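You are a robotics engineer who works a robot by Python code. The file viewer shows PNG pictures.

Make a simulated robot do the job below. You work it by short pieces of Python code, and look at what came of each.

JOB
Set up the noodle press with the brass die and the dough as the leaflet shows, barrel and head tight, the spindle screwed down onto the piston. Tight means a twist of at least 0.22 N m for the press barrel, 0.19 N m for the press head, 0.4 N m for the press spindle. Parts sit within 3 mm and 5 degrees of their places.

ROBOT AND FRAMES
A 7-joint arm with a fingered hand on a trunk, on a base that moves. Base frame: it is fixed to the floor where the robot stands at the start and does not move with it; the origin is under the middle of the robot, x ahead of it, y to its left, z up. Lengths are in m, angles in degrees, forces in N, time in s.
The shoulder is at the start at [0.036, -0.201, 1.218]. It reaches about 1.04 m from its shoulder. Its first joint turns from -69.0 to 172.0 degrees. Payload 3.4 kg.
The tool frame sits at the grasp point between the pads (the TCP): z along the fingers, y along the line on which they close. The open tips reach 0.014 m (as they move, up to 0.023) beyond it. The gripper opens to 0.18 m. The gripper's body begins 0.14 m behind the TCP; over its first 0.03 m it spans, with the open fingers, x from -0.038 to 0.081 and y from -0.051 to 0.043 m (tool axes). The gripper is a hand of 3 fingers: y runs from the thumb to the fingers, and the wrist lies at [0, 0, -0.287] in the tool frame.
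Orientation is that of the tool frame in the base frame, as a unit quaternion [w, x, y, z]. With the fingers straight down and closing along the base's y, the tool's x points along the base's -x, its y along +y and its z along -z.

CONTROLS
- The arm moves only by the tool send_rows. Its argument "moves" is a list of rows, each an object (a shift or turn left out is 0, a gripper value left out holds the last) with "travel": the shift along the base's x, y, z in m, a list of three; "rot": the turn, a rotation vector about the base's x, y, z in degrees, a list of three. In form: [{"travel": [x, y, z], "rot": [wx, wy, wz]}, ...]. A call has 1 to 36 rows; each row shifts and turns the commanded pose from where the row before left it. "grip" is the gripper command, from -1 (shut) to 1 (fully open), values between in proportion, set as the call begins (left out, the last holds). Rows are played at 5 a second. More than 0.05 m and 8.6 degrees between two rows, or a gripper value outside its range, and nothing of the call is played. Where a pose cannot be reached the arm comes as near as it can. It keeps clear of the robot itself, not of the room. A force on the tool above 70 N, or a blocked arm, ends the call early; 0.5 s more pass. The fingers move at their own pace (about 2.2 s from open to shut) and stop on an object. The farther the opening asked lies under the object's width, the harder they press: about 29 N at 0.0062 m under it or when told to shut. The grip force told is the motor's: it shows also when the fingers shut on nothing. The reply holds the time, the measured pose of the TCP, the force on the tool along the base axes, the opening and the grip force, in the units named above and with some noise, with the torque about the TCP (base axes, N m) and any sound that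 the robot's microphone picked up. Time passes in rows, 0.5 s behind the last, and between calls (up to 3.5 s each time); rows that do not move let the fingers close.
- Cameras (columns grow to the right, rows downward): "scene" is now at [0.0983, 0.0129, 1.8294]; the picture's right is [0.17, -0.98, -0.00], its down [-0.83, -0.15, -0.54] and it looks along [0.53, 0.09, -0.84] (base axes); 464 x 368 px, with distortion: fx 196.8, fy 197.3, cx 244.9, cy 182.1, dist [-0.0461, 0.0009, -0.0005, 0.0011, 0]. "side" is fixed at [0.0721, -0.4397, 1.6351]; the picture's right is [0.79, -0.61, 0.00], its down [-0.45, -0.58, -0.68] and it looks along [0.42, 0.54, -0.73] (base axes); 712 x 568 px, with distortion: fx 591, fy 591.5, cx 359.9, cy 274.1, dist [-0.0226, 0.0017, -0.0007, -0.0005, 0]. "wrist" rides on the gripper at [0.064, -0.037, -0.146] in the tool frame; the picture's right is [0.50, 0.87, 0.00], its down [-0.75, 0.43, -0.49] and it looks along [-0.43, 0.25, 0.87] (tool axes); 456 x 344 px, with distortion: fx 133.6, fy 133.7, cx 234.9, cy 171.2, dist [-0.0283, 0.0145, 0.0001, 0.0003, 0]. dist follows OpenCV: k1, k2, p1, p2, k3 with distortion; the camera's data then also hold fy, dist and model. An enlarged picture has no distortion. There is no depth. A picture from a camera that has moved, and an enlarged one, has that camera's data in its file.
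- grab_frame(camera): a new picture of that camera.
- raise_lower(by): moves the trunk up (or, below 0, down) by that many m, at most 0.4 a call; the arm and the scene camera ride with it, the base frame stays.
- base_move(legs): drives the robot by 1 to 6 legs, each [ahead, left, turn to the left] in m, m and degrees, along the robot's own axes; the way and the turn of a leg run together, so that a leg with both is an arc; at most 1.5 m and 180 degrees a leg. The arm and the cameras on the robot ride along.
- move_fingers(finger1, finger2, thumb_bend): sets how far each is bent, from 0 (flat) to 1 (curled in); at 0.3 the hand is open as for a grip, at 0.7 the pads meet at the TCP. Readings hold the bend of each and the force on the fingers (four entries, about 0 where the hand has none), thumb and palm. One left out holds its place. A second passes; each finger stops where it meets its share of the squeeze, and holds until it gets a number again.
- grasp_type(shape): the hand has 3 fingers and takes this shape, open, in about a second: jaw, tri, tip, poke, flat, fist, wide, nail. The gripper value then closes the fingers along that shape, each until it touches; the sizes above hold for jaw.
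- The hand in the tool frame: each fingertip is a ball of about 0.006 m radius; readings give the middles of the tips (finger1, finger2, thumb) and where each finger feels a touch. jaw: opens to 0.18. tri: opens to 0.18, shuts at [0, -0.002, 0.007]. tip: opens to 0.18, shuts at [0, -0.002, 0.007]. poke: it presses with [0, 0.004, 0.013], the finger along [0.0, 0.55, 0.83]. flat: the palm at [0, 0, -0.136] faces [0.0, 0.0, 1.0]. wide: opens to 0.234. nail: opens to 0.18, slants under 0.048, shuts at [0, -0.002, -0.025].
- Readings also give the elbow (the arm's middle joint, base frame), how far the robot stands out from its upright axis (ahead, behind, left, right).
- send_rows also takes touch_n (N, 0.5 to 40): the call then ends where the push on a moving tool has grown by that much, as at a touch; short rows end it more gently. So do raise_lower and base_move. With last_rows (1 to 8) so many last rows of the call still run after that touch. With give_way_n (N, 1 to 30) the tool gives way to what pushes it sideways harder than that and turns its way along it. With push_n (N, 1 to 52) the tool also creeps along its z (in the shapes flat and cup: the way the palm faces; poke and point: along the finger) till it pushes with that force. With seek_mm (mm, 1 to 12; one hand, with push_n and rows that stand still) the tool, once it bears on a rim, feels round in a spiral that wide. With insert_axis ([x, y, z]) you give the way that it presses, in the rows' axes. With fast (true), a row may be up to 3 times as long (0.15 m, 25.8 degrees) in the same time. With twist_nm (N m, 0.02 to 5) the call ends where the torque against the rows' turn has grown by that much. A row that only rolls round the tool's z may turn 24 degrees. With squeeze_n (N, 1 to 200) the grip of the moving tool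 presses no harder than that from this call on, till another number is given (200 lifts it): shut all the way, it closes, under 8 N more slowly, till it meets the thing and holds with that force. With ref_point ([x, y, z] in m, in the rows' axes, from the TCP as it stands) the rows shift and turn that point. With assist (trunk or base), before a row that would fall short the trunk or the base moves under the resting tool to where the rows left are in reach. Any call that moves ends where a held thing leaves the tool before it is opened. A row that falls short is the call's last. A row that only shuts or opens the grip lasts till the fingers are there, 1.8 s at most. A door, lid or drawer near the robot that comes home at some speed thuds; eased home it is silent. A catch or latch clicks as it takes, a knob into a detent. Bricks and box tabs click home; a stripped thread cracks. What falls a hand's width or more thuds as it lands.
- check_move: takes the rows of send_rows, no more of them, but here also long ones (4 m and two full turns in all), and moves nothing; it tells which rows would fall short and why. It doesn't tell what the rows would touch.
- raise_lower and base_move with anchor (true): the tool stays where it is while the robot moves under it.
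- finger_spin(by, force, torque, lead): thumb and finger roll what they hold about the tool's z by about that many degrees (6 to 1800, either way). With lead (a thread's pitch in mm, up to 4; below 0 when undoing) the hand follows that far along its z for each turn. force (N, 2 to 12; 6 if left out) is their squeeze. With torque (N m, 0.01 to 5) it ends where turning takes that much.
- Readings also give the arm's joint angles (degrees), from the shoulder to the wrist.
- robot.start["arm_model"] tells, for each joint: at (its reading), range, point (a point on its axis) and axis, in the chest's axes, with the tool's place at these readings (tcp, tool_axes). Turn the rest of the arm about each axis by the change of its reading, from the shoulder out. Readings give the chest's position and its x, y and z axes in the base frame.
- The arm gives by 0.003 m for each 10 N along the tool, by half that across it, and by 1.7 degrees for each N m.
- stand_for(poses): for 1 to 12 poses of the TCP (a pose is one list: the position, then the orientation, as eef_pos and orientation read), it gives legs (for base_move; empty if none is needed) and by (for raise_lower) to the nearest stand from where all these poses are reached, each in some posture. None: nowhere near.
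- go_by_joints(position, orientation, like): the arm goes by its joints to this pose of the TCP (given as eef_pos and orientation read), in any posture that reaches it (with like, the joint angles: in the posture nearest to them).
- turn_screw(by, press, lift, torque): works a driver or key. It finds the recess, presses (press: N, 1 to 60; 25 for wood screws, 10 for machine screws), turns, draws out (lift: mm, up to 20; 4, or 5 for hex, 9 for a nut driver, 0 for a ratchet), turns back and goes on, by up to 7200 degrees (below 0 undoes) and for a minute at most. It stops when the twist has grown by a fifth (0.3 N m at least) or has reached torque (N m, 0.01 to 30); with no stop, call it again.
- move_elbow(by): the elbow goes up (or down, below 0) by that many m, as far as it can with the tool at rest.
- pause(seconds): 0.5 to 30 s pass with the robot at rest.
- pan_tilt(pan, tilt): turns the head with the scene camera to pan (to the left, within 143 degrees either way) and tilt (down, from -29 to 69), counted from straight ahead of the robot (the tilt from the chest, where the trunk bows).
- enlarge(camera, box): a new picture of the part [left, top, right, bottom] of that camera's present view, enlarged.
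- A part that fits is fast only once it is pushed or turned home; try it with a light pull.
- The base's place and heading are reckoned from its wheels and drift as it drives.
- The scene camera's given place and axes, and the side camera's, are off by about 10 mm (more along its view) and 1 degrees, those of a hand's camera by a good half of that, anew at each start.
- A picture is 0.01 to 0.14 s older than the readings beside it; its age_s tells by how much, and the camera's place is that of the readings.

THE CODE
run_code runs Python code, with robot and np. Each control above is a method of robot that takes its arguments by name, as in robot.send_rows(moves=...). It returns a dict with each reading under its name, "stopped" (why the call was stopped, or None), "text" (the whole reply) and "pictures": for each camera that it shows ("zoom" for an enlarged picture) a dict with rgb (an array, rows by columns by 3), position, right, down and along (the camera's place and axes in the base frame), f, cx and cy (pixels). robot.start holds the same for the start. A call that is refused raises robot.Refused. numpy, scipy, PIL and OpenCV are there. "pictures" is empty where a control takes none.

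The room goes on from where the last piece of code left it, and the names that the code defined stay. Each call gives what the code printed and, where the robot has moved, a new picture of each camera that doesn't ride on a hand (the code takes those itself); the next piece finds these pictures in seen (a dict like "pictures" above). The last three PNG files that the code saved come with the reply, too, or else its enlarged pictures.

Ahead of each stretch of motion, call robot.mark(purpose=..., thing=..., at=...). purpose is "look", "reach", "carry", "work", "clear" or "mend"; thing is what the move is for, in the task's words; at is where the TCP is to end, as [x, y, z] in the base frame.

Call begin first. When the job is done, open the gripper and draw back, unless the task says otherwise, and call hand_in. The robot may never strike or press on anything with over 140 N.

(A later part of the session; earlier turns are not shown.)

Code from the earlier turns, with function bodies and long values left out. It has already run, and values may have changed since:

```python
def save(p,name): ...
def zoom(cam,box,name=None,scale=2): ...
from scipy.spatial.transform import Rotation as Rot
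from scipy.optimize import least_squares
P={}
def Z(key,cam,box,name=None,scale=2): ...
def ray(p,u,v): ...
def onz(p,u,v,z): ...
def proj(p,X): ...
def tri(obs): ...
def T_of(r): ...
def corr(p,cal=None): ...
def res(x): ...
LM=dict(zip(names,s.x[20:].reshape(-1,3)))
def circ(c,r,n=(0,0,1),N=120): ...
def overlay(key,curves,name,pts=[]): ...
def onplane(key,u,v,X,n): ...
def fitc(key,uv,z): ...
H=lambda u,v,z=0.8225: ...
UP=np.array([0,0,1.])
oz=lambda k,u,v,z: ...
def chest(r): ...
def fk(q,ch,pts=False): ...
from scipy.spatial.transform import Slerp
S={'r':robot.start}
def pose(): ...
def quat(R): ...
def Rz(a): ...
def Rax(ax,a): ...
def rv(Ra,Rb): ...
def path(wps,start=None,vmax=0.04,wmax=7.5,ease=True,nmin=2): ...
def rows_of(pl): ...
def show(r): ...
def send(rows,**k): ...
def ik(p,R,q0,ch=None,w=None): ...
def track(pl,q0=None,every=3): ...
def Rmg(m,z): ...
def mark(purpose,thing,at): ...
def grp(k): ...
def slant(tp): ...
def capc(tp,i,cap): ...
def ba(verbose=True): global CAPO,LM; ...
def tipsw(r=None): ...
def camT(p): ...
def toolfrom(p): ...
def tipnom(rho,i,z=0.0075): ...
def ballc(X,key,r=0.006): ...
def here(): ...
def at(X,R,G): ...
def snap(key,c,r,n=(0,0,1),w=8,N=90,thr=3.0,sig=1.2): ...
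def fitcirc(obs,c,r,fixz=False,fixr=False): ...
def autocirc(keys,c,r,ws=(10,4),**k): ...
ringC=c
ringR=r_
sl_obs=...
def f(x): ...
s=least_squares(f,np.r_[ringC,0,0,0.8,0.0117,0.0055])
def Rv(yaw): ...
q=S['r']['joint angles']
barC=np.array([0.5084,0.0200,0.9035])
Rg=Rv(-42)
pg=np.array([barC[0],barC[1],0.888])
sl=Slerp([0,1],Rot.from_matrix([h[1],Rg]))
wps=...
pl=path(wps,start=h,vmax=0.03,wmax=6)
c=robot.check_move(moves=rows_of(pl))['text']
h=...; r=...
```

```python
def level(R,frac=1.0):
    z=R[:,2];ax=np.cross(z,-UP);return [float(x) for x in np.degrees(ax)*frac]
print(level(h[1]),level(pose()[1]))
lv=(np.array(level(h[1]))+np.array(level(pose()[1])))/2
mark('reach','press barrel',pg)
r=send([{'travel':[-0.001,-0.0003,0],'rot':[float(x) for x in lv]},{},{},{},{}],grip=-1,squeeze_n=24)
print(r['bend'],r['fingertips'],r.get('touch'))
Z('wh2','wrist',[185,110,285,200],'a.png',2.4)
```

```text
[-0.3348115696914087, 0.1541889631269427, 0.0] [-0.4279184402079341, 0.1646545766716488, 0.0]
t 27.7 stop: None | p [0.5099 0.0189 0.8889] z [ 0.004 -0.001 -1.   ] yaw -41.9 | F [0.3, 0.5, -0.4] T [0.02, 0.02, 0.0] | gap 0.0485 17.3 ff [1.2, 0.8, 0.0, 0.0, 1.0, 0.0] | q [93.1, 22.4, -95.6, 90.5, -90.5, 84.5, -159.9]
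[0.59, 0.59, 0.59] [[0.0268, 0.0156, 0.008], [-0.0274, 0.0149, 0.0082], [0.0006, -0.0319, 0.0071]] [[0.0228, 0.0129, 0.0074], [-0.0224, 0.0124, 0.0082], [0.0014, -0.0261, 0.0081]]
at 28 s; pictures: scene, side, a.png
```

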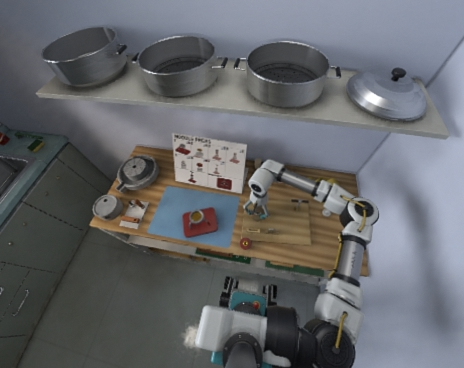

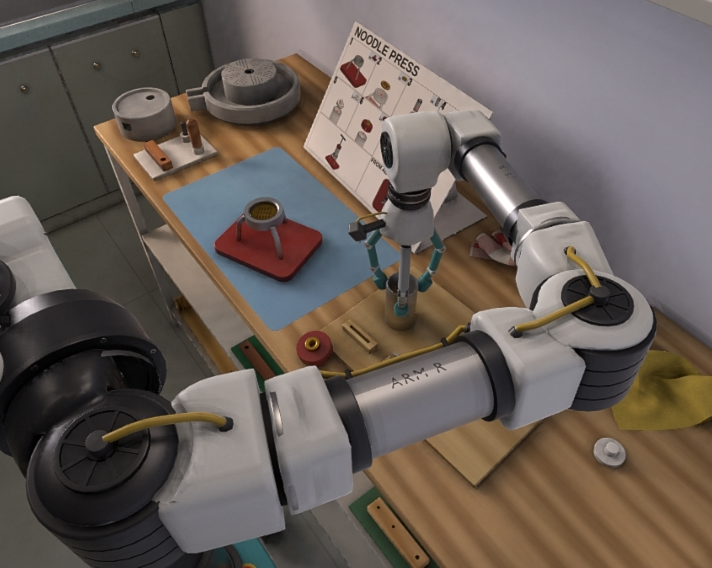

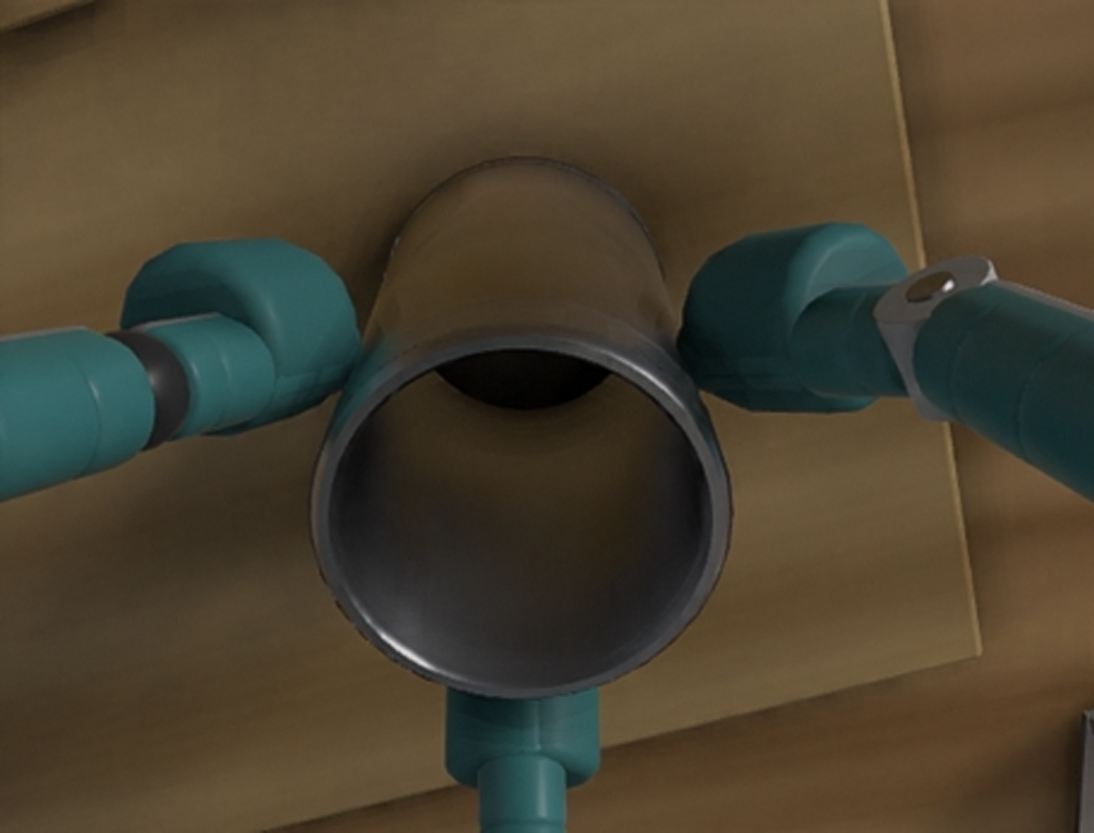

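```python
h=here();print(h[0],pose()[0])
st=((h[0]+pose()[0])/2,Rv(-42))
Rh=Rv(-28)
ph=np.array([ringC[0],ringC[1],0.988])
wps=[(st[0]+[0,0.002,0.045],Rv(-41)),(np.array([0.47,0.16,0.995]),Rv(-34)),(ph+[0.002,-0.01,0.012],Rh),(ph,Rh)]
pl=path(wps,start=st,vmax=0.026,wmax=6)
rows=[{},{}]+rows_of(pl)
c=robot.check_move(moves=rows)['text'];print(len(rows),c)
if 'every row is in reach' in c:
    mark('carry','press barrel',ph-[0,0,0.015])
    r=send(rows);print(r['bend'],r['fingertips'],r.get('touch'))
    Z('wi1','wrist',[185,90,285,200],'a.png',2.4)
    Z('si_1','side',[215,140,315,245],'b.png',1.5)
    Z('ci_1','scene',[175,190,219,232],'c.png',2)
```

```text
[0.5093 0.0193 0.8869] [0.5099 0.0189 0.8889]
19 every row is in reach
fingertips at the last pose, as now bent (base frame): [[0.409, 0.346, 0.981], [0.456, 0.32, 0.981], [0.41, 0.291, 0.982]]
t 33.0 stop: None | p [0.425  0.3205 0.9879] z [ 0.003 -0.003 -1.   ] yaw -27.9 | F [0.0, -0.3, -3.5] T [0.0, 0.01, 0.03] | gap 0.047 24.2 ff [24.6, 21.4, 0.1, 0.1, 25.4, 0.0] | q [100.7, -20.8, -89.8, 57.4, -83.0, 91.9, -163.9]
[0.59, 0.6, 0.59] [[0.0256, 0.0159, 0.0072], [-0.0237, 0.0151, 0.0074], [0.0, -0.0281, 0.006]] [[0.0233, 0.0137, 0.0063], [-0.0209, 0.0126, 0.007], [0.0012, -0.0241, 0.0062]]
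at 33 s; pictures: scene, side, a.png, b.png, c.png
```

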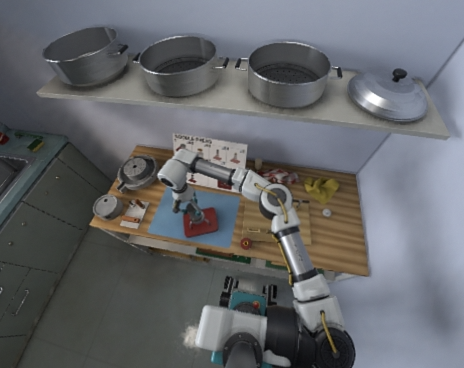

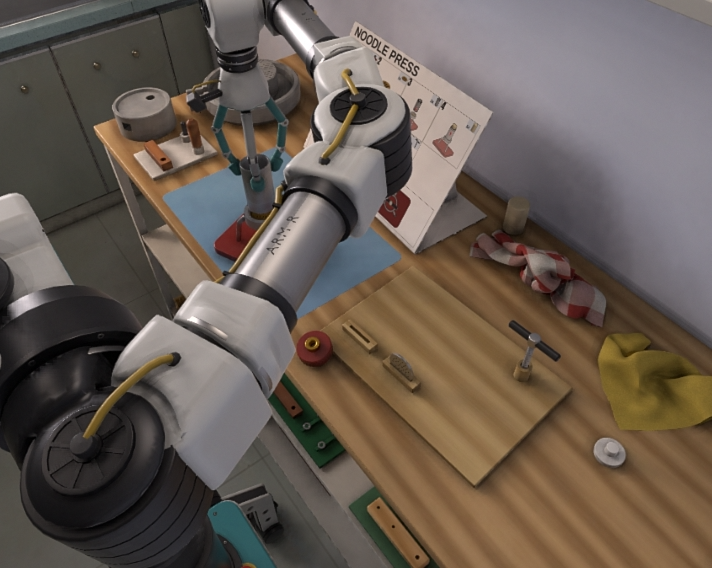

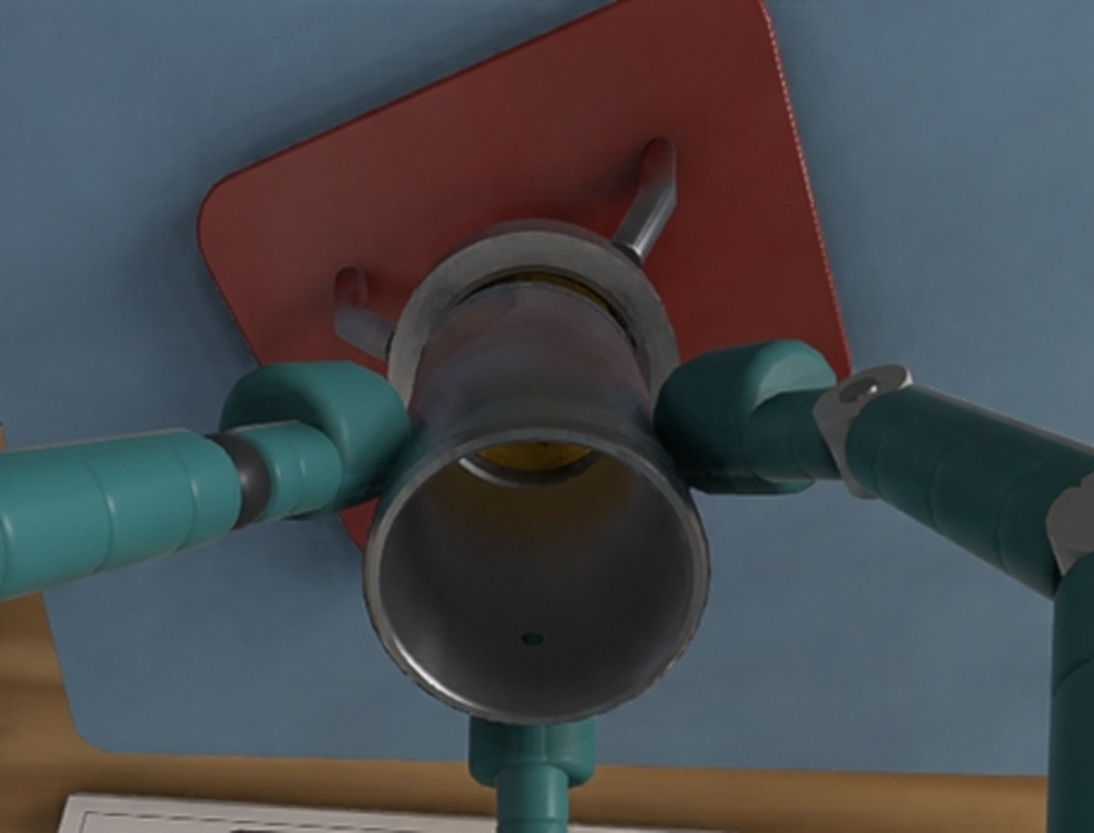

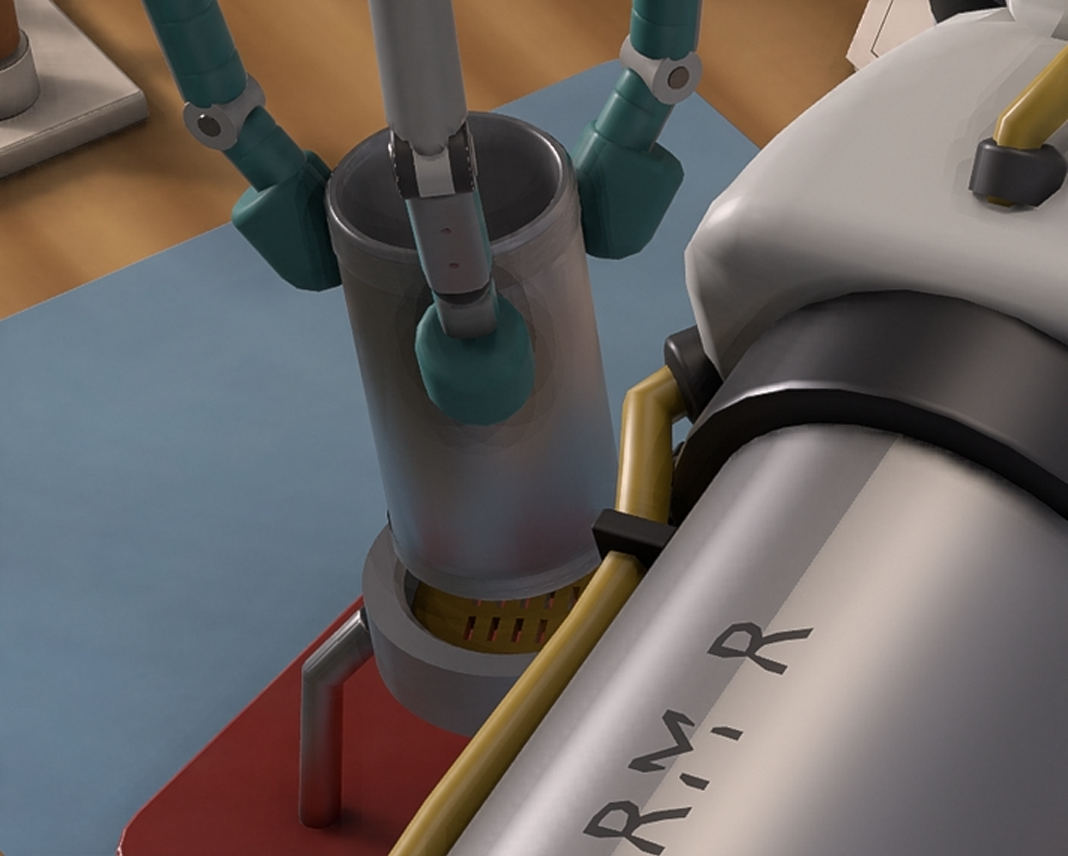

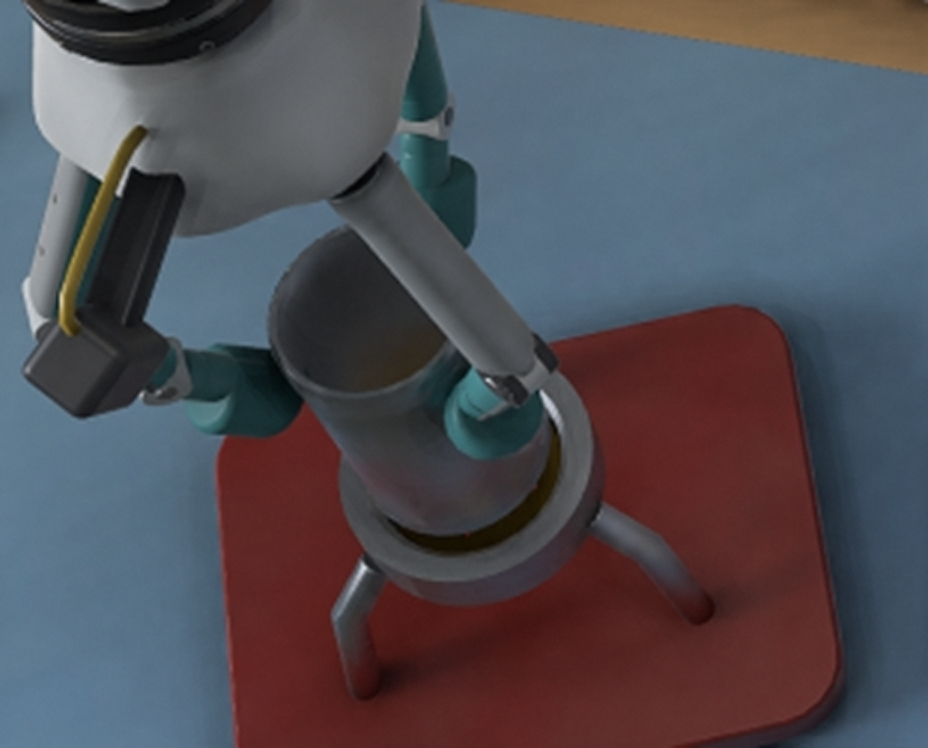

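```python
bot={'si_1':np.array([(396,555),(430,585),(480,598),(540,594),(590,570)]),'ci_1':np.array([(385,515),(440,535),(500,520),(540,480)]),'wi1':np.array([(465,300),(530,281),(590,297),(625,330)])}
top={'wi1':np.array([(363,580),(710,575),(535,724),(400,680),(670,680)]),'si_1':np.array([(327,200),(579,180),(480,113),(350,150),(560,130)]),'ci_1':np.array([(270,320),(300,255),(345,228)])}
for k in ['wi1','si_1','ci_1']: print(k,'ring',autocirc([k],ringC,ringR,fixz=True,fixr=True,ws=(10,4)))
cb,rb,e=fitcirc(bot,np.array([.4253,.3207,.909]),.0258,fixr=True);print('bot',cb,rb,e)
ct,rt,e=fitcirc(top,np.array([.4253,.3207,1.003]),.0262,fixr=True);print('top',ct,rt,e)
for k in ['wi1','si_1','ci_1']:
    print(k,autocirc([k],cb,rb,fixz=True,fixr=True,ws=(4,)),autocirc([k],ct,rt,fixz=True,fixr=True,ws=(4,)))
    overlay(k,[circ(ringC,ringR),circ(cb,rb),circ(ct,rt)],{'wi1':'a.png','si_1':'b.png','ci_1':'c.png'}[k])
print(here()[0])
```

```text
wi1 ring (array([0.4252, 0.3217, 0.8964]), np.float64(0.035979542223987415), 0.027296725082864848)
si_1 ring (array([0.4253, 0.3207, 0.8964]), np.float64(0.035979542223987415), 0.07482925763543924)
ci_1 ring (array([0.4255, 0.3208, 0.8964]), np.float64(0.035979542223987415), 0.06399653669727362)
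bot [0.4232 0.3201 0.912 ] 0.0258 0.11189163804857169
top [0.4238 0.3209 1.004 ] 0.0262 0.4367774368069822
wi1 (array([0.4228, 0.3203, 0.912 ]), 0.0258, 0.13202128786116152) (array([0.4238, 0.3213, 1.004 ]), 0.0262, 0.23959347280590182)
si_1 (array([0.4232, 0.3192, 0.912 ]), 0.0258, 0.08952245187649269) (array([0.4239, 0.3216, 1.004 ]), 0.0262, 0.18986346014409142)
ci_1 (array([0.4231, 0.3195, 0.912 ]), 0.0258, 0.1796561566026686) (array([0.424 , 0.3213, 1.004 ]), 0.0262, 0.2571981704898828)
[0.4241 0.3217 0.9879]
at 33 s; pictures: a.png, b.png, c.png
```

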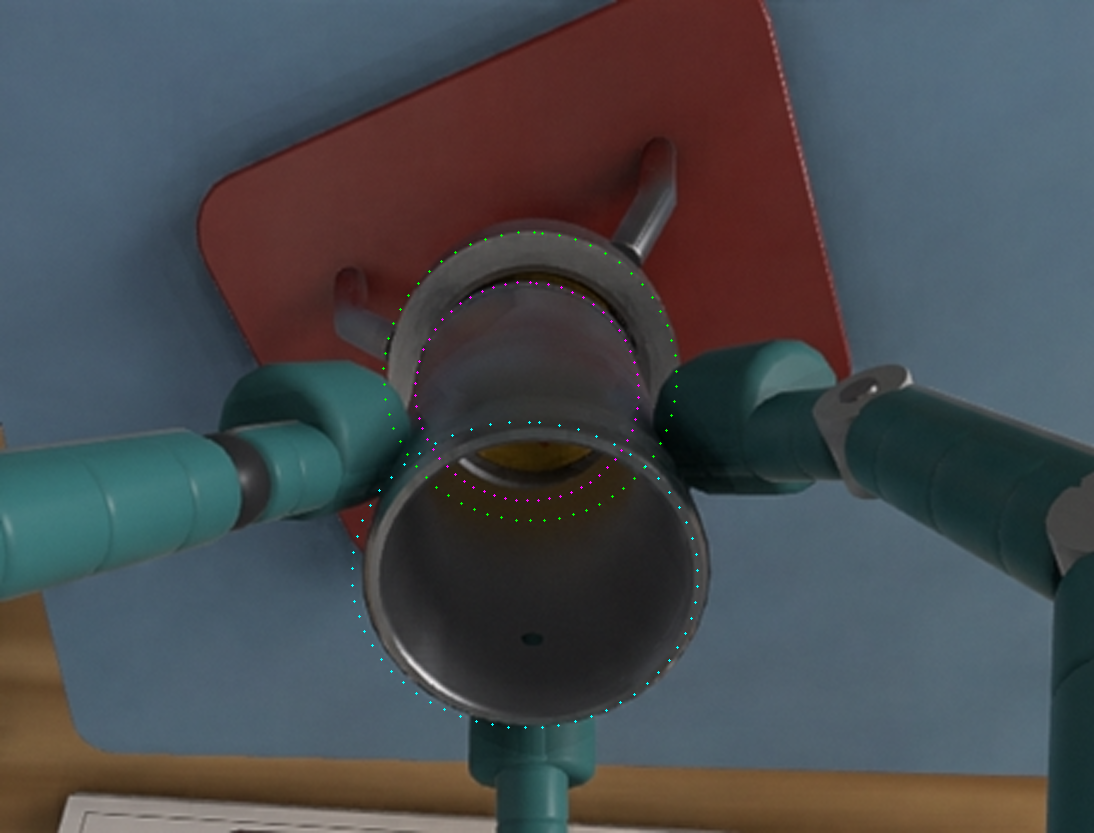

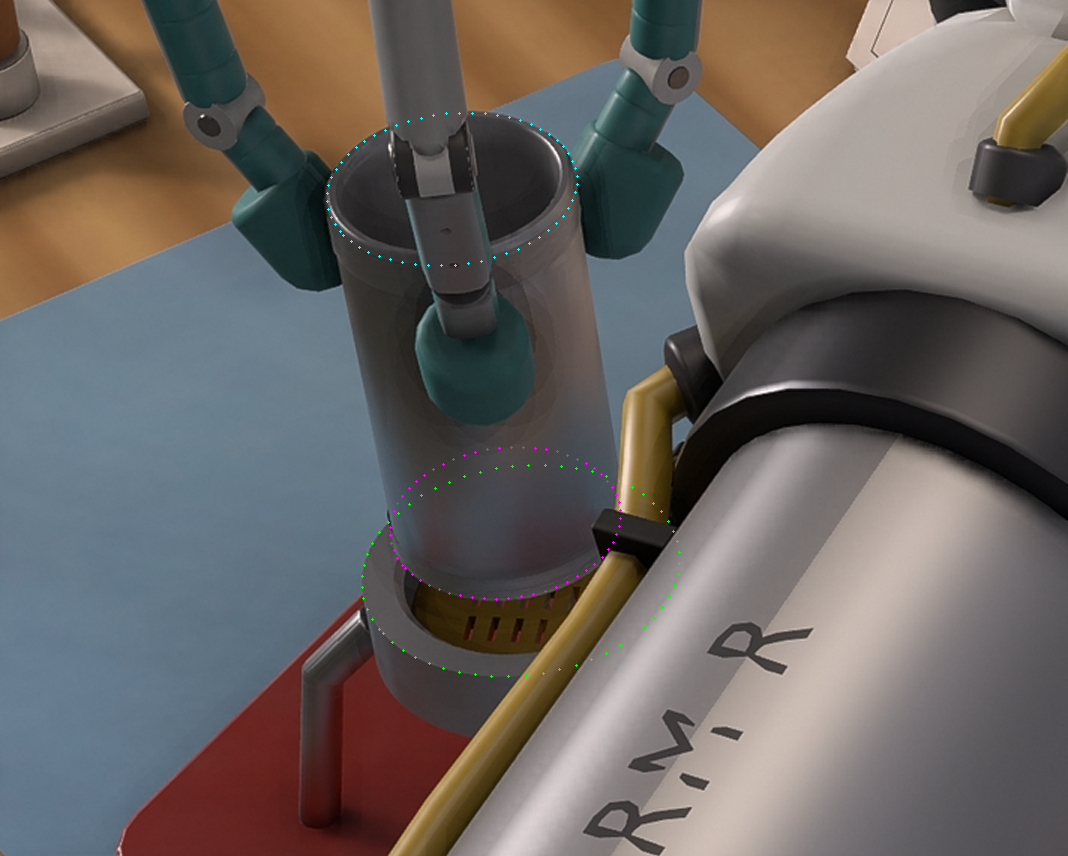

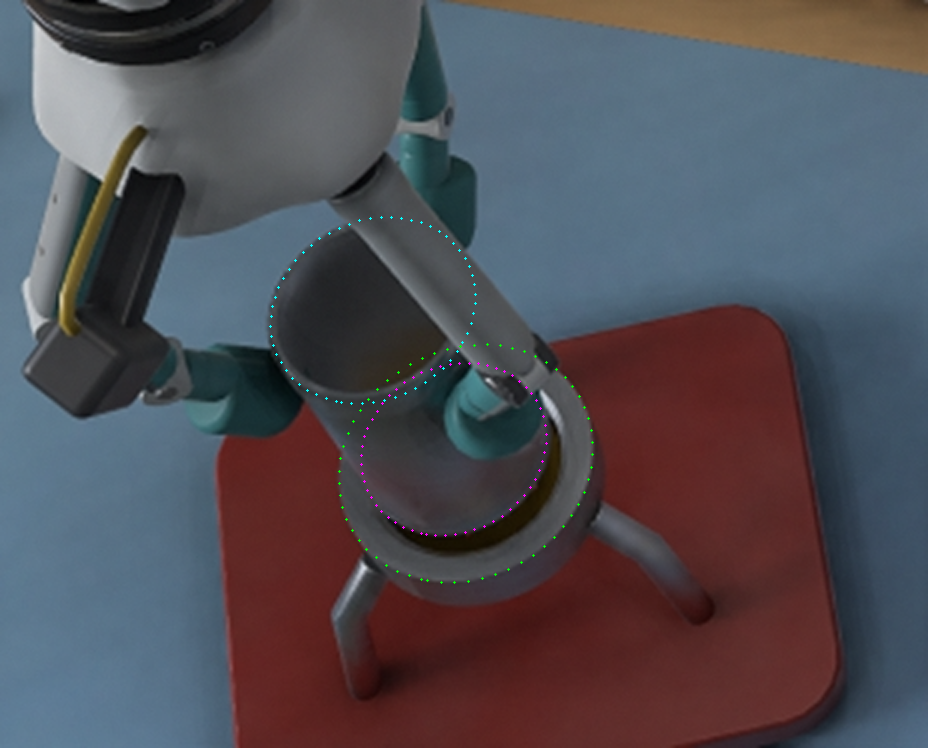

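```python
mark('carry','press barrel',[ringC[0],ringC[1],0.971])
rows=[{'travel':[0.0008,0,-0.004],'rot':[0.15,0.1,0]},{'travel':[0.0007,0,-0.004],'rot':[0.15,0,0]},{'travel':[0,0,-0.003]}]+[{'travel':[0,0,-0.0015]}]*9
r=send(rows,touch_n=4);print(r['fingertips'])
print(here()[0])
Z('wi2','wrist',[185,90,285,200],'a.png',2.4)
Z('si_2','side',[215,140,315,245],'b.png',1.5)
```

```text
t 35.4 stop: stopped in row 10: the force on the tool changed by as much as was asked; the commanded pose now lies on the row's line, as far along as the tool got | p [0.4269 0.3196 0.9724] z [-0.001  0.004 -1.   ] yaw -27.8 | F [-1.3, 0.6, -2.3] T [0.07, 0.03, -0.01] | gap 0.0472 24.4 ff [24.6, 21.2, 0.1, 0.1, 25.4, 0.1] | q [99.1, -20.4, -90.7, 57.8, -83.8, 90.4, -164.1]
[[0.0256, 0.0159, 0.0072], [-0.0242, 0.0154, 0.0062], [0.0, -0.0281, 0.006]]
[0.427  0.3204 0.9712]
at 35 s; pictures: scene, side, a.png, b.png
```

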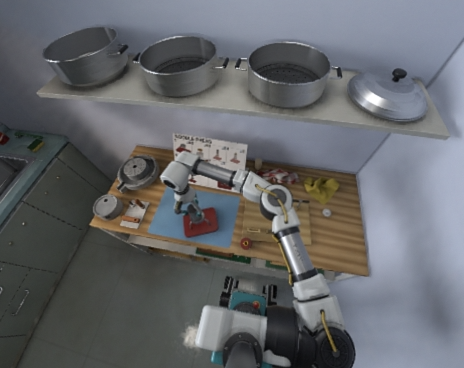

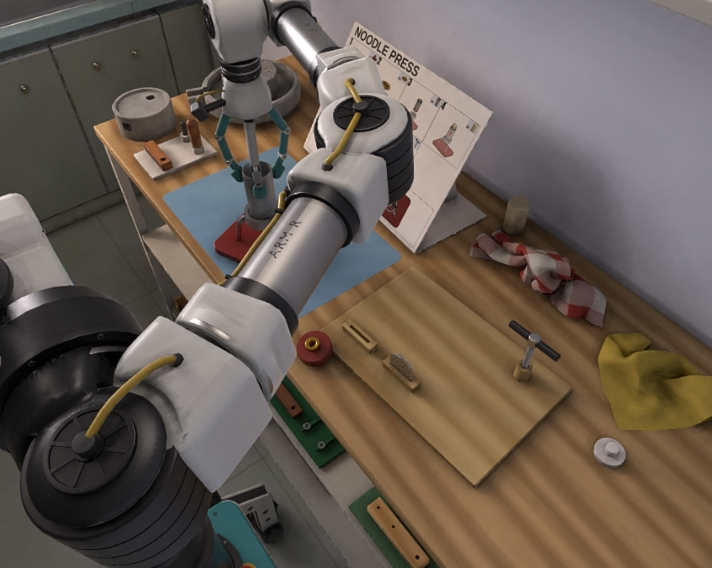

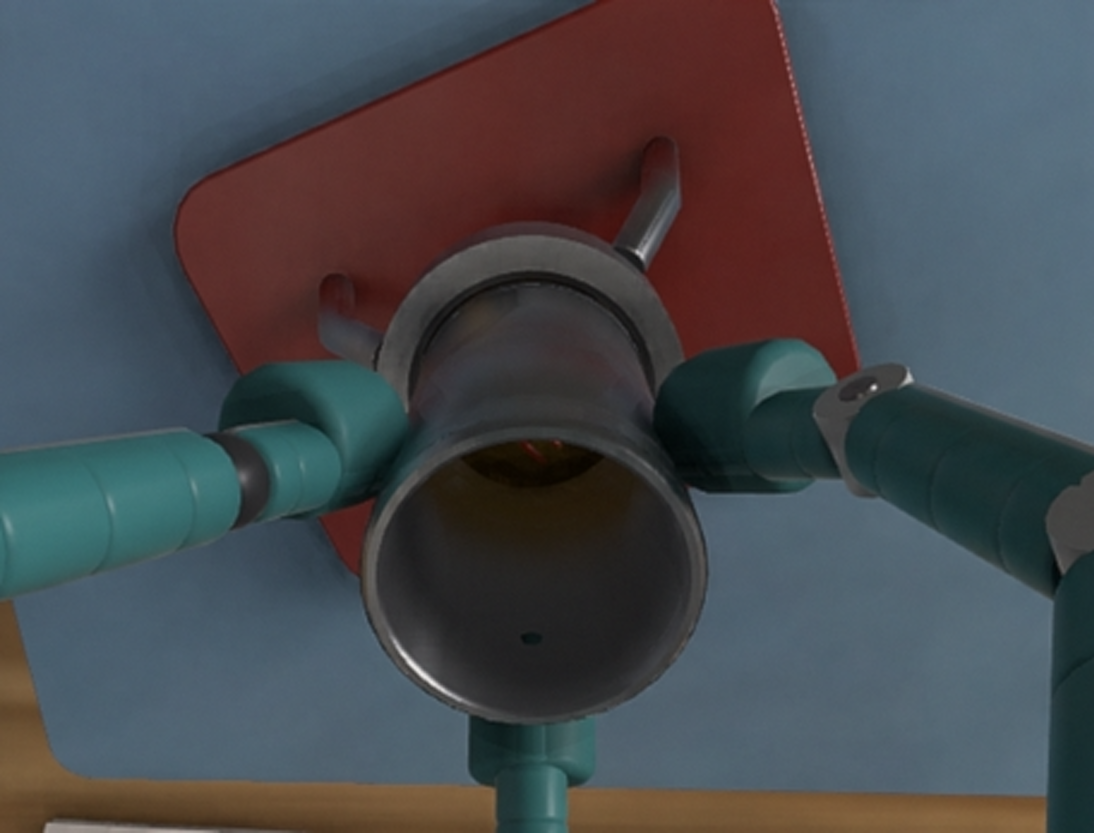

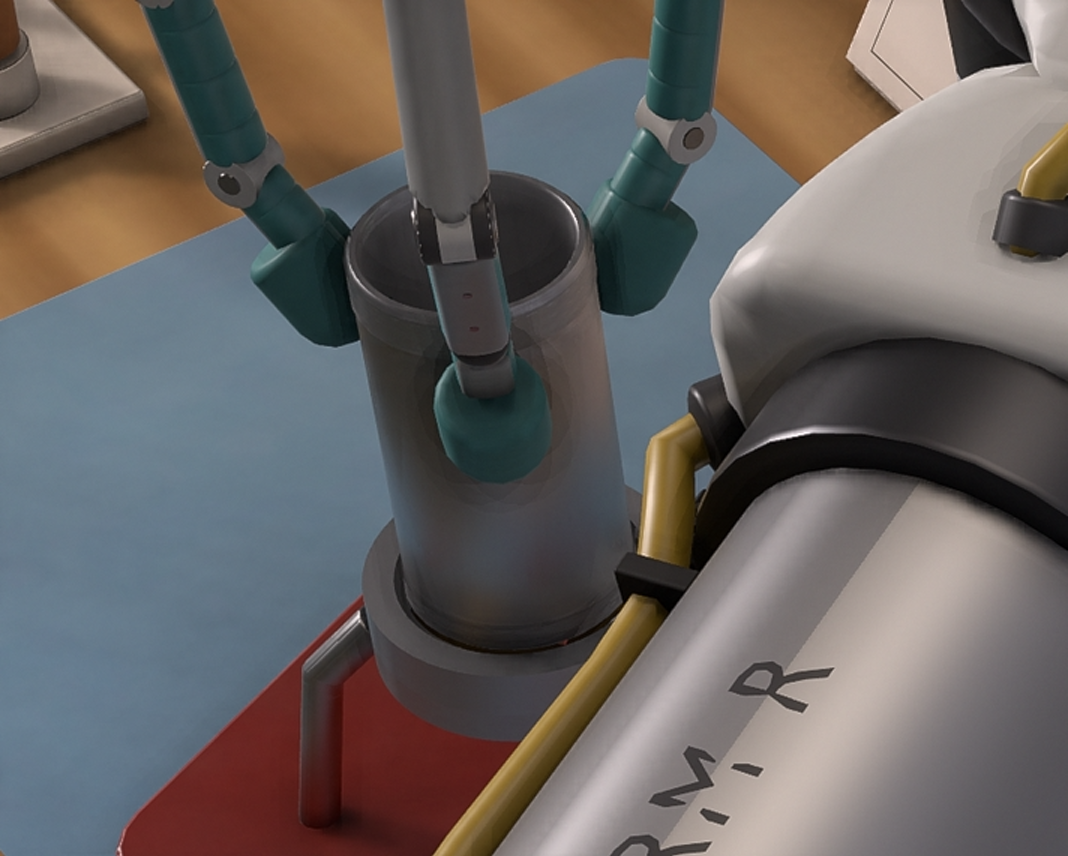

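```python
def spin(deg,step=20,e=None,**k):
    n=int(np.ceil(abs(deg)/step));rows=[{'rot':[0,0,-deg/n]} for _ in range(n)]
    if e is not None:
        k['ref_point']=[float(x) for x in pose()[1]@np.array(e)]
    r=send(rows,**k)
    print([l for l in r['text'].split('\n') if any(w in l for w in('sound','heard','allow','push','twist','mean'))])
    return r
eB=[0.0006,0.0009,0]
mark('work','press barrel',[ringC[0],ringC[1],0.966])
r=spin(120,step=15,e=eB,push_n=3,twist_nm=0.15)
print(r['text']);print(here()[0])
```

```text
t 37.7 stop: None | p [0.4251 0.3202 0.9711] z [ 0.001 -0.002 -1.   ] yaw -148.0 | F [-3.5, -0.8, -3.6] T [0.0, 0.01, 0.06] | gap 0.0472 24.4 ff [23.9, 21.9, 0.0, 0.0, 26.1, 0.0] | q [101.1, -20.9, -93.6, 57.4, -80.4, 88.7, -44.0]
["joints allow a turn about the tool's z of: [220.0, -120.0]"]
time_s: 37.7
eef_pos: [0.4251, 0.3202, 0.9711]
orientation: [0.001, 0.961, 0.276, 0.0]
ft_force: [-3.5, -0.8, -3.6]
wrist_torque: [0.0, 0.01, 0.06]
finger_gap: 0.0472
gripper_force: 24.4
shape: jaw
bend: [0.6, 0.6, 0.59]
finger forces: [23.9, 21.9, 0.0, 0.0, 26.1, 0.0]
fingertips: [[0.025, 0.0163, 0.0077], [-0.0251, 0.0141, 0.0067], [0.0, -0.0281, 0.006]]
touch: [[0.0227, 0.0139, 0.0066], [-0.0215, 0.0112, 0.0078], [0.0019, -0.0275, 0.006]]
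joint angles: [101.1, -20.9, -93.6, 57.4, -80.4, 88.7, -44.0]
elbow: [0.3817, -0.0325, 1.2632]
joints allow a turn about the tool's z of: [220.0, -120.0]
trunk travel left (down, up): [-0.325, 0.218]
robot x, y, heading: [-0.0, 0.0002, 0.0]
stands out: [0.533, 0.255, 0.411, 0.277]
chest position: [0.02, -0.0007, 1.2178]
chest axes: [[0.9984, 0.0001, -0.0558], [-0.0001, 1.0, 0.0001], [0.0558, -0.0001, 0.9984]]
head pan, tilt: [10.0, 57.1]
[0.4247 0.3212 0.9703]
at 38 s; pictures: scene, side
```

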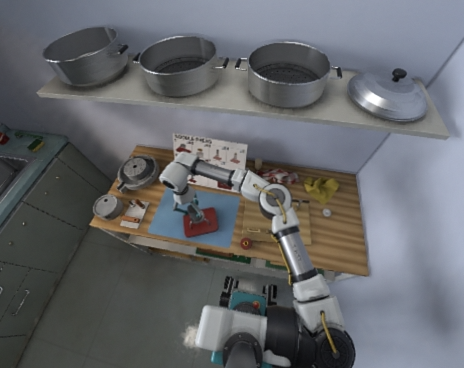

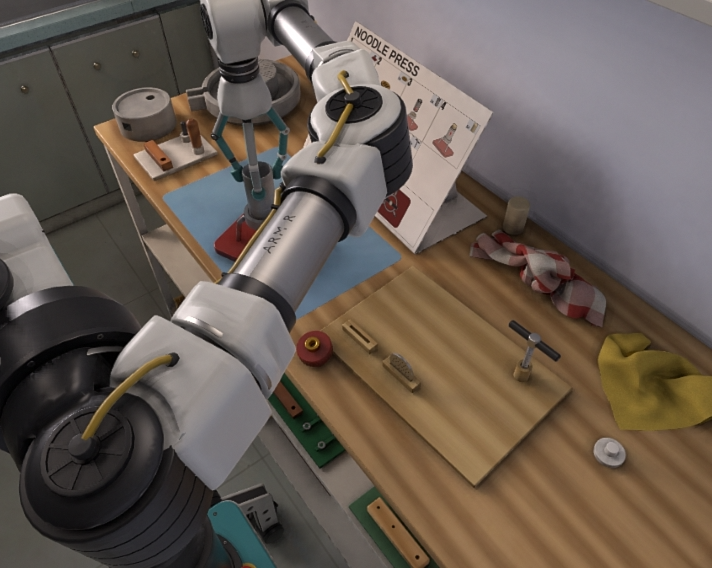

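```python
rows=[{'travel':[-0.0006,-0.0001,0],'rot':[0,0,-8]}]+[{'rot':[0,0,-20]}]*10
r=send(rows,ref_point=[float(x) for x in pose()[1]@np.array(eB)],push_n=3,twist_nm=0.2)
print(here()[0],r['fingertips'])
Z('si_3','side',[215,140,315,245],'b.png',1.5)
Z('ci_3','scene',[175,190,225,240],'c.png',2)
```

```text
t 40.5 stop: None | p [0.4271 0.3205 0.9692] z [-0.002  0.004 -1.   ] yaw 4.0 | F [1.1, 1.2, -2.2] T [0.01, 0.0, 0.07] | gap 0.0472 23.7 ff [24.9, 21.0, 0.0, 0.1, 24.7, 0.0] | q [106.7, -20.9, -102.1, 58.2, -70.0, 82.5, 162.5]
[0.4271 0.3205 0.9694] [[0.0255, 0.0155, 0.0066], [-0.0248, 0.0152, 0.0064], [0.0, -0.0281, 0.006]]
at 41 s; pictures: scene, side, b.png, c.png
```

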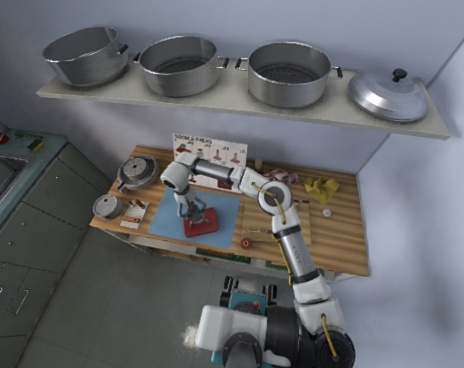

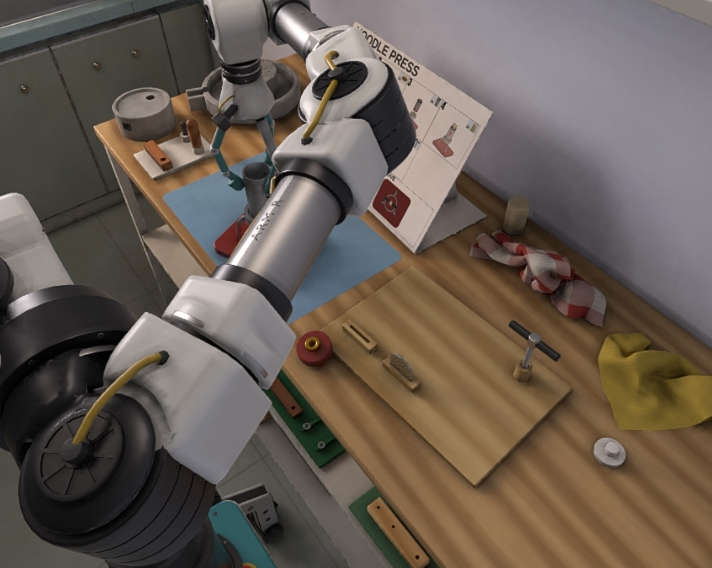

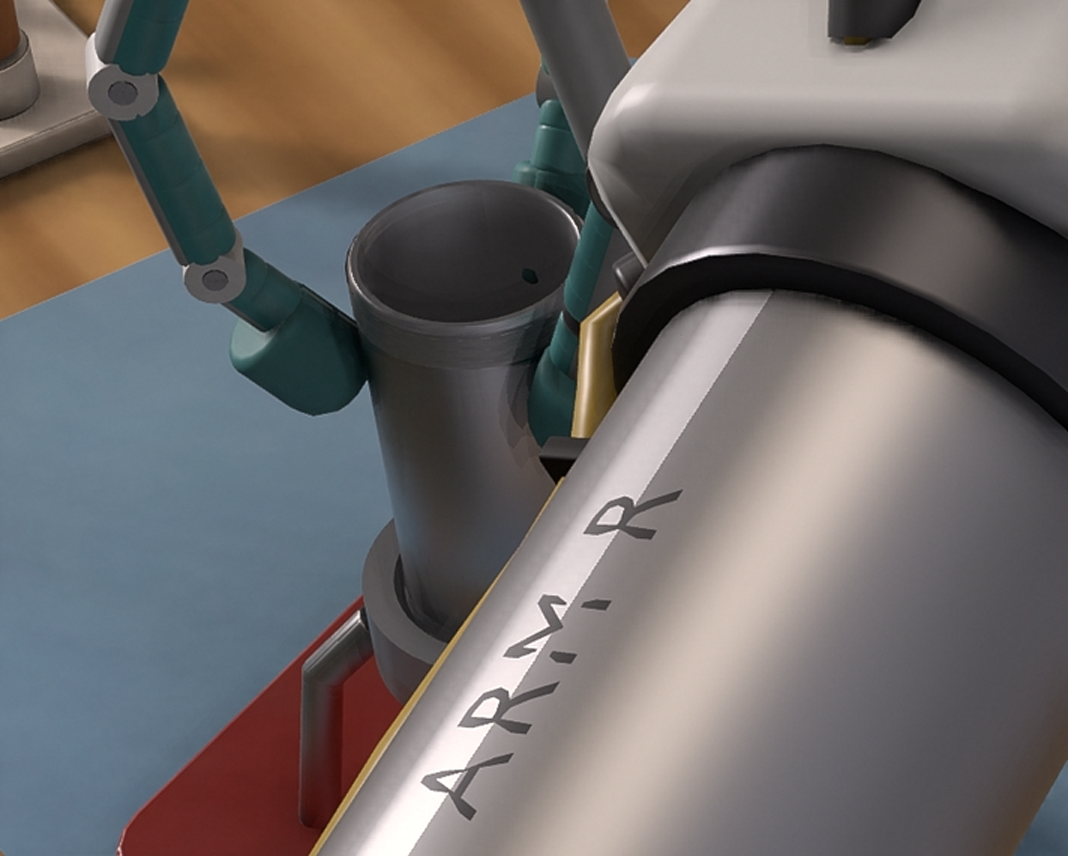

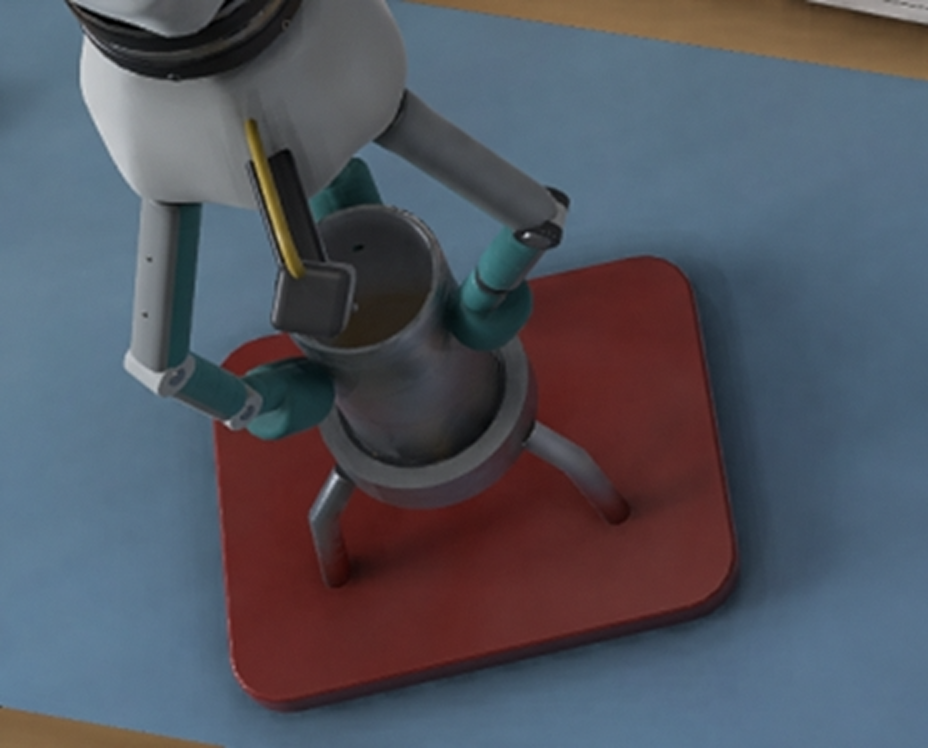

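```python
def rewind(deg,gap,shift=(0,0,0),step=23.5):
    n=int(np.ceil(abs(deg)/step));rows=[{}]+[{'rot':[0,0,deg/n]} for _ in range(n)]
    if np.any(shift): rows.append({'travel':[float(x) for x in shift]})
    return send(rows,grip=gap/0.09-1)
def grip(n,rows=1):
    r=send([{}]*rows,grip=-1,squeeze_n=n);print(r['fingertips']);return r
def ecc(r):
    tp=np.array(r['fingertips'])[:,:2];rho=np.linalg.norm(tp,axis=1);u=tp/rho[:,None]
    return np.r_[(2/3)*((rho-rho.mean())[:,None]*u).sum(0),0]
mark('work','press barrel',[ringC[0],ringC[1],0.966])
sh=pose()[1]@np.array(eB)
rewind(328,0.068,shift=[sh[0]-0.0003,sh[1]-0.0003,0])
r=grip(20);print(ecc(r))
```

```text
t 45.0 stop: None | p [0.4255 0.3194 0.9707] z [ 0.002  0.001 -1.   ] yaw -27.5 | F [-0.3, 0.1, 0.0] T [-0.04, 0.0, -0.01] | gap 0.0681 0.0 ff [0.0, 0.0, 0.0, 0.1, 0.0, 0.0] | q [98.7, -20.6, -90.5, 57.7, -84.4, 90.6, -164.1]
t 46.4 stop: None | p [0.4243 0.3191 0.9699] z [ 0.     0.002 -1.   ] yaw -27.8 | F [-2.3, -2.0, 0.4] T [0.08, 0.01, -0.02] | gap 0.0456 20.0 ff [18.0, 16.7, 0.1, 0.1, 20.5, 0.1] | q [98.6, -20.6, -90.6, 57.8, -84.4, 90.6, -163.9]
[[0.0265, 0.0149, 0.0065], [-0.0254, 0.0149, 0.0076], [0.0003, -0.0266, 0.0067]]
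[0.0005 0.0022 0.    ]
at 46 s; pictures: scene, side
```

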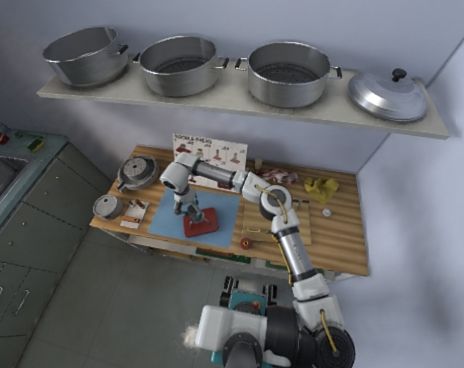

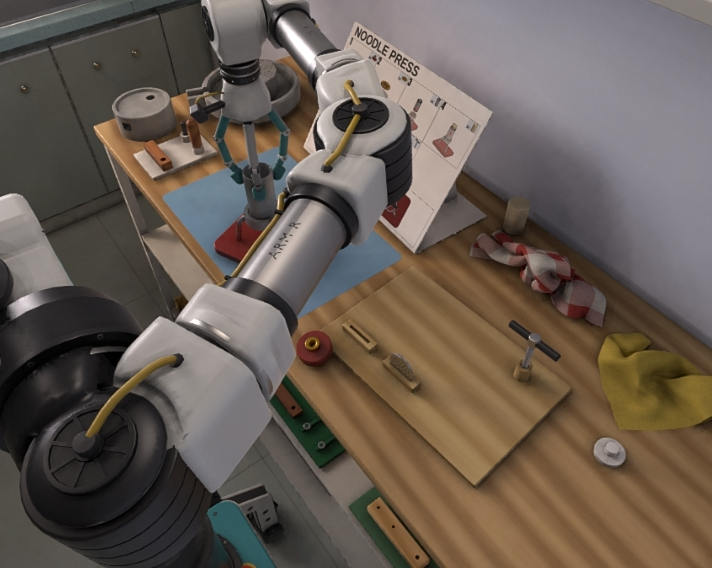

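```python
Z('si_4','side',[225,140,295,205],'b.png',1.5)
def topz(k,z0,r=0.0262,c=None,w=(8,4)):
    c=np.r_[(ringC if c is None else c)[:2],z0]
    q=corr(P[k]);M=np.stack([q['right'],q['down'],q['along']],1)
    for ww in w:
        uv=snap(k,c,r,w=ww)
        d=np.c_[(uv[:,0]-q['cx'])/q['f'],(uv[:,1]-q['cy'])/q['f'],np.ones(len(uv))]@M.T
        def f(x):
            X=q['position']+d*((x[0]-q['position'][2])/d[:,2])[:,None]
            return (np.linalg.norm(X[:,:2]-c[:2],axis=1)-x[1])*1000
        s=least_squares(f,[c[2],r],loss='cauchy',f_scale=.15,x_scale=1e-3);c[2],r=s.x
    return c[2],r
for k,z0 in [('si_2',0.9875),('si_3',0.9855),('si_4',0.9855)]: print(k,topz(k,z0,r=0.0235),topz(k,z0,r=0.0255))
for k in ['sd1','se_1','sh_1']: print(k,topz(k,0.9035,r=0.0235,c=barC),topz(k,0.9035,r=0.0255,c=barC))
a=topz('si_4',0.9855,r=0.0235)
overlay('si_4',[circ([*ringC[:2],a[0]],a[1])],'b.png')
b=np.array([(408,640),(425,690),(470,728),(540,741),(610,722),(650,672)])
print(fitcirc({'sh_1':b},np.array([.5084,.02,.8085]),.0258,fixz=True),fitcirc({'sh_1':b},np.array([.5084,.02,.8105]),.0258,fixz=True))
```

```text
si_2 (np.float64(0.9893929667064386), np.float64(0.023932951715059693)) (np.float64(0.9887936159938864), np.float64(0.025757009001959603))
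si_3 (np.float64(0.9866967688337801), np.float64(0.02391374322839345)) (np.float64(0.9862228411821292), np.float64(0.025560002421975727))
si_4 (np.float64(0.9864291948659046), np.float64(0.0235883647256251)) (np.float64(0.9858668935533504), np.float64(0.025854747032991947))
sd1 (np.float64(0.9041373820417933), np.float64(0.02389903140122329)) (np.float64(0.9049310197233928), np.float64(0.024384762377672536))
se_1 (np.float64(0.9039867967120611), np.float64(0.023834546983196002)) (np.float64(0.902579433484972), np.float64(0.026336281646635134))
sh_1 (np.float64(0.9040108520050171), np.float64(0.023926163189209235)) (np.float64(0.9026006975911928), np.float64(0.026249577279876618))
(array([0.5092, 0.0205, 0.8085]), np.float64(0.026348441954206304), 0.02112193969146421) (array([0.5081, 0.0194, 0.8105]), np.float64(0.026284306042401017), 0.021073769681710652)
at 46 s; pictures: b.png
```

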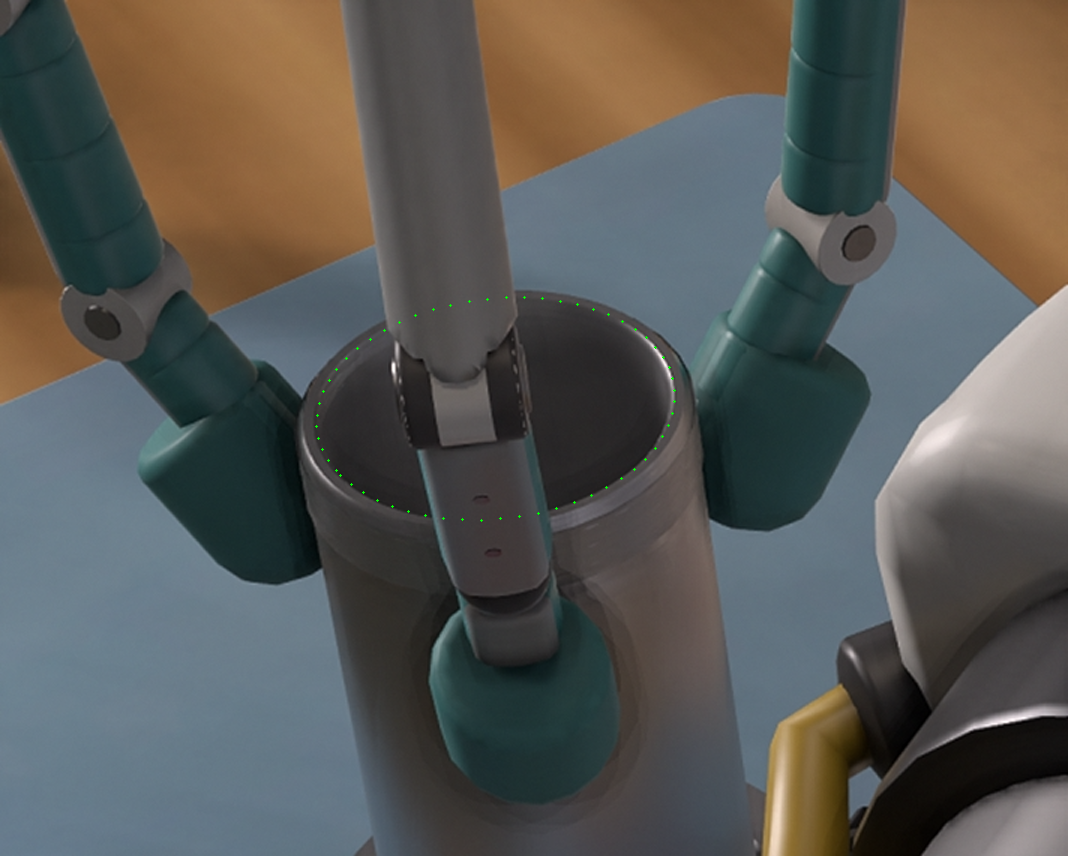

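```python
rows=[{'rot':[0,0,-20]}]*9+[{'rot':[0,0,-12]}]*2+[{'rot':[0,0,-8]}]*15+[{'rot':[0,0,-4]}]
r=send(rows,ref_point=[float(x) for x in pose()[1]@np.array([0.0004,0.0018,0])],push_n=3,twist_nm=0.3)
print(r['text'])
Z('si_5','side',[225,140,295,205],'b.png',1.5);print(topz('si_5',0.984,r=0.0237))
Z('ci_5','scene',[175,190,225,240],'c.png',2)
```

```text
t 52.5 stop: None | p [0.4263 0.3188 0.9661] z [-0.006 -0.    -1.   ] yaw 4.2 | F [0.1, -1.2, 2.3] T [0.03, 0.0, 0.05] | gap 0.0466 19.9 ff [20.6, 19.9, 0.0, 0.0, 19.2, 0.0] | q [105.4, -21.0, -101.1, 57.8, -71.7, 83.4, 162.4]
time_s: 52.5
eef_pos: [0.4263, 0.3188, 0.9661]
orientation: [-0.003, -0.037, 0.999, 0.0]
ft_force: [0.1, -1.2, 2.3]
wrist_torque: [0.03, 0.0, 0.05]
finger_gap: 0.0466
gripper_force: 19.9
shape: jaw
bend: [0.6, 0.6, 0.6]
finger forces: [20.6, 19.9, 0.0, 0.0, 19.2, 0.0]
fingertips: [[0.0263, 0.0156, 0.0077], [-0.0258, 0.0159, 0.007], [-0.0001, -0.0271, 0.0064]]
touch: [[0.0234, 0.0135, 0.0068], [-0.0234, 0.0135, 0.0072], [-0.0004, -0.0238, 0.0068]]
joint angles: [105.4, -21.0, -101.1, 57.8, -71.7, 83.4, 162.4]
elbow: [0.3759, -0.0333, 1.2863]
joints allow a turn about the tool's z of: [10.0, -330.0]
trunk travel left (down, up): [-0.325, 0.218]
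robot x, y, heading: [-0.0, 0.0002, 0.0]
stands out: [0.537, 0.255, 0.368, 0.278]
chest position: [0.019, -0.0008, 1.2179]
chest axes: [[0.9985, 0.0, -0.0555], [0.0, 1.0, 0.0005], [0.0555, -0.0005, 0.9985]]
head pan, tilt: [10.0, 57.1]
(np.float64(0.9843398275815503), np.float64(0.02442601042703392))
at 52 s; pictures: scene, side, b.png, c.png
```

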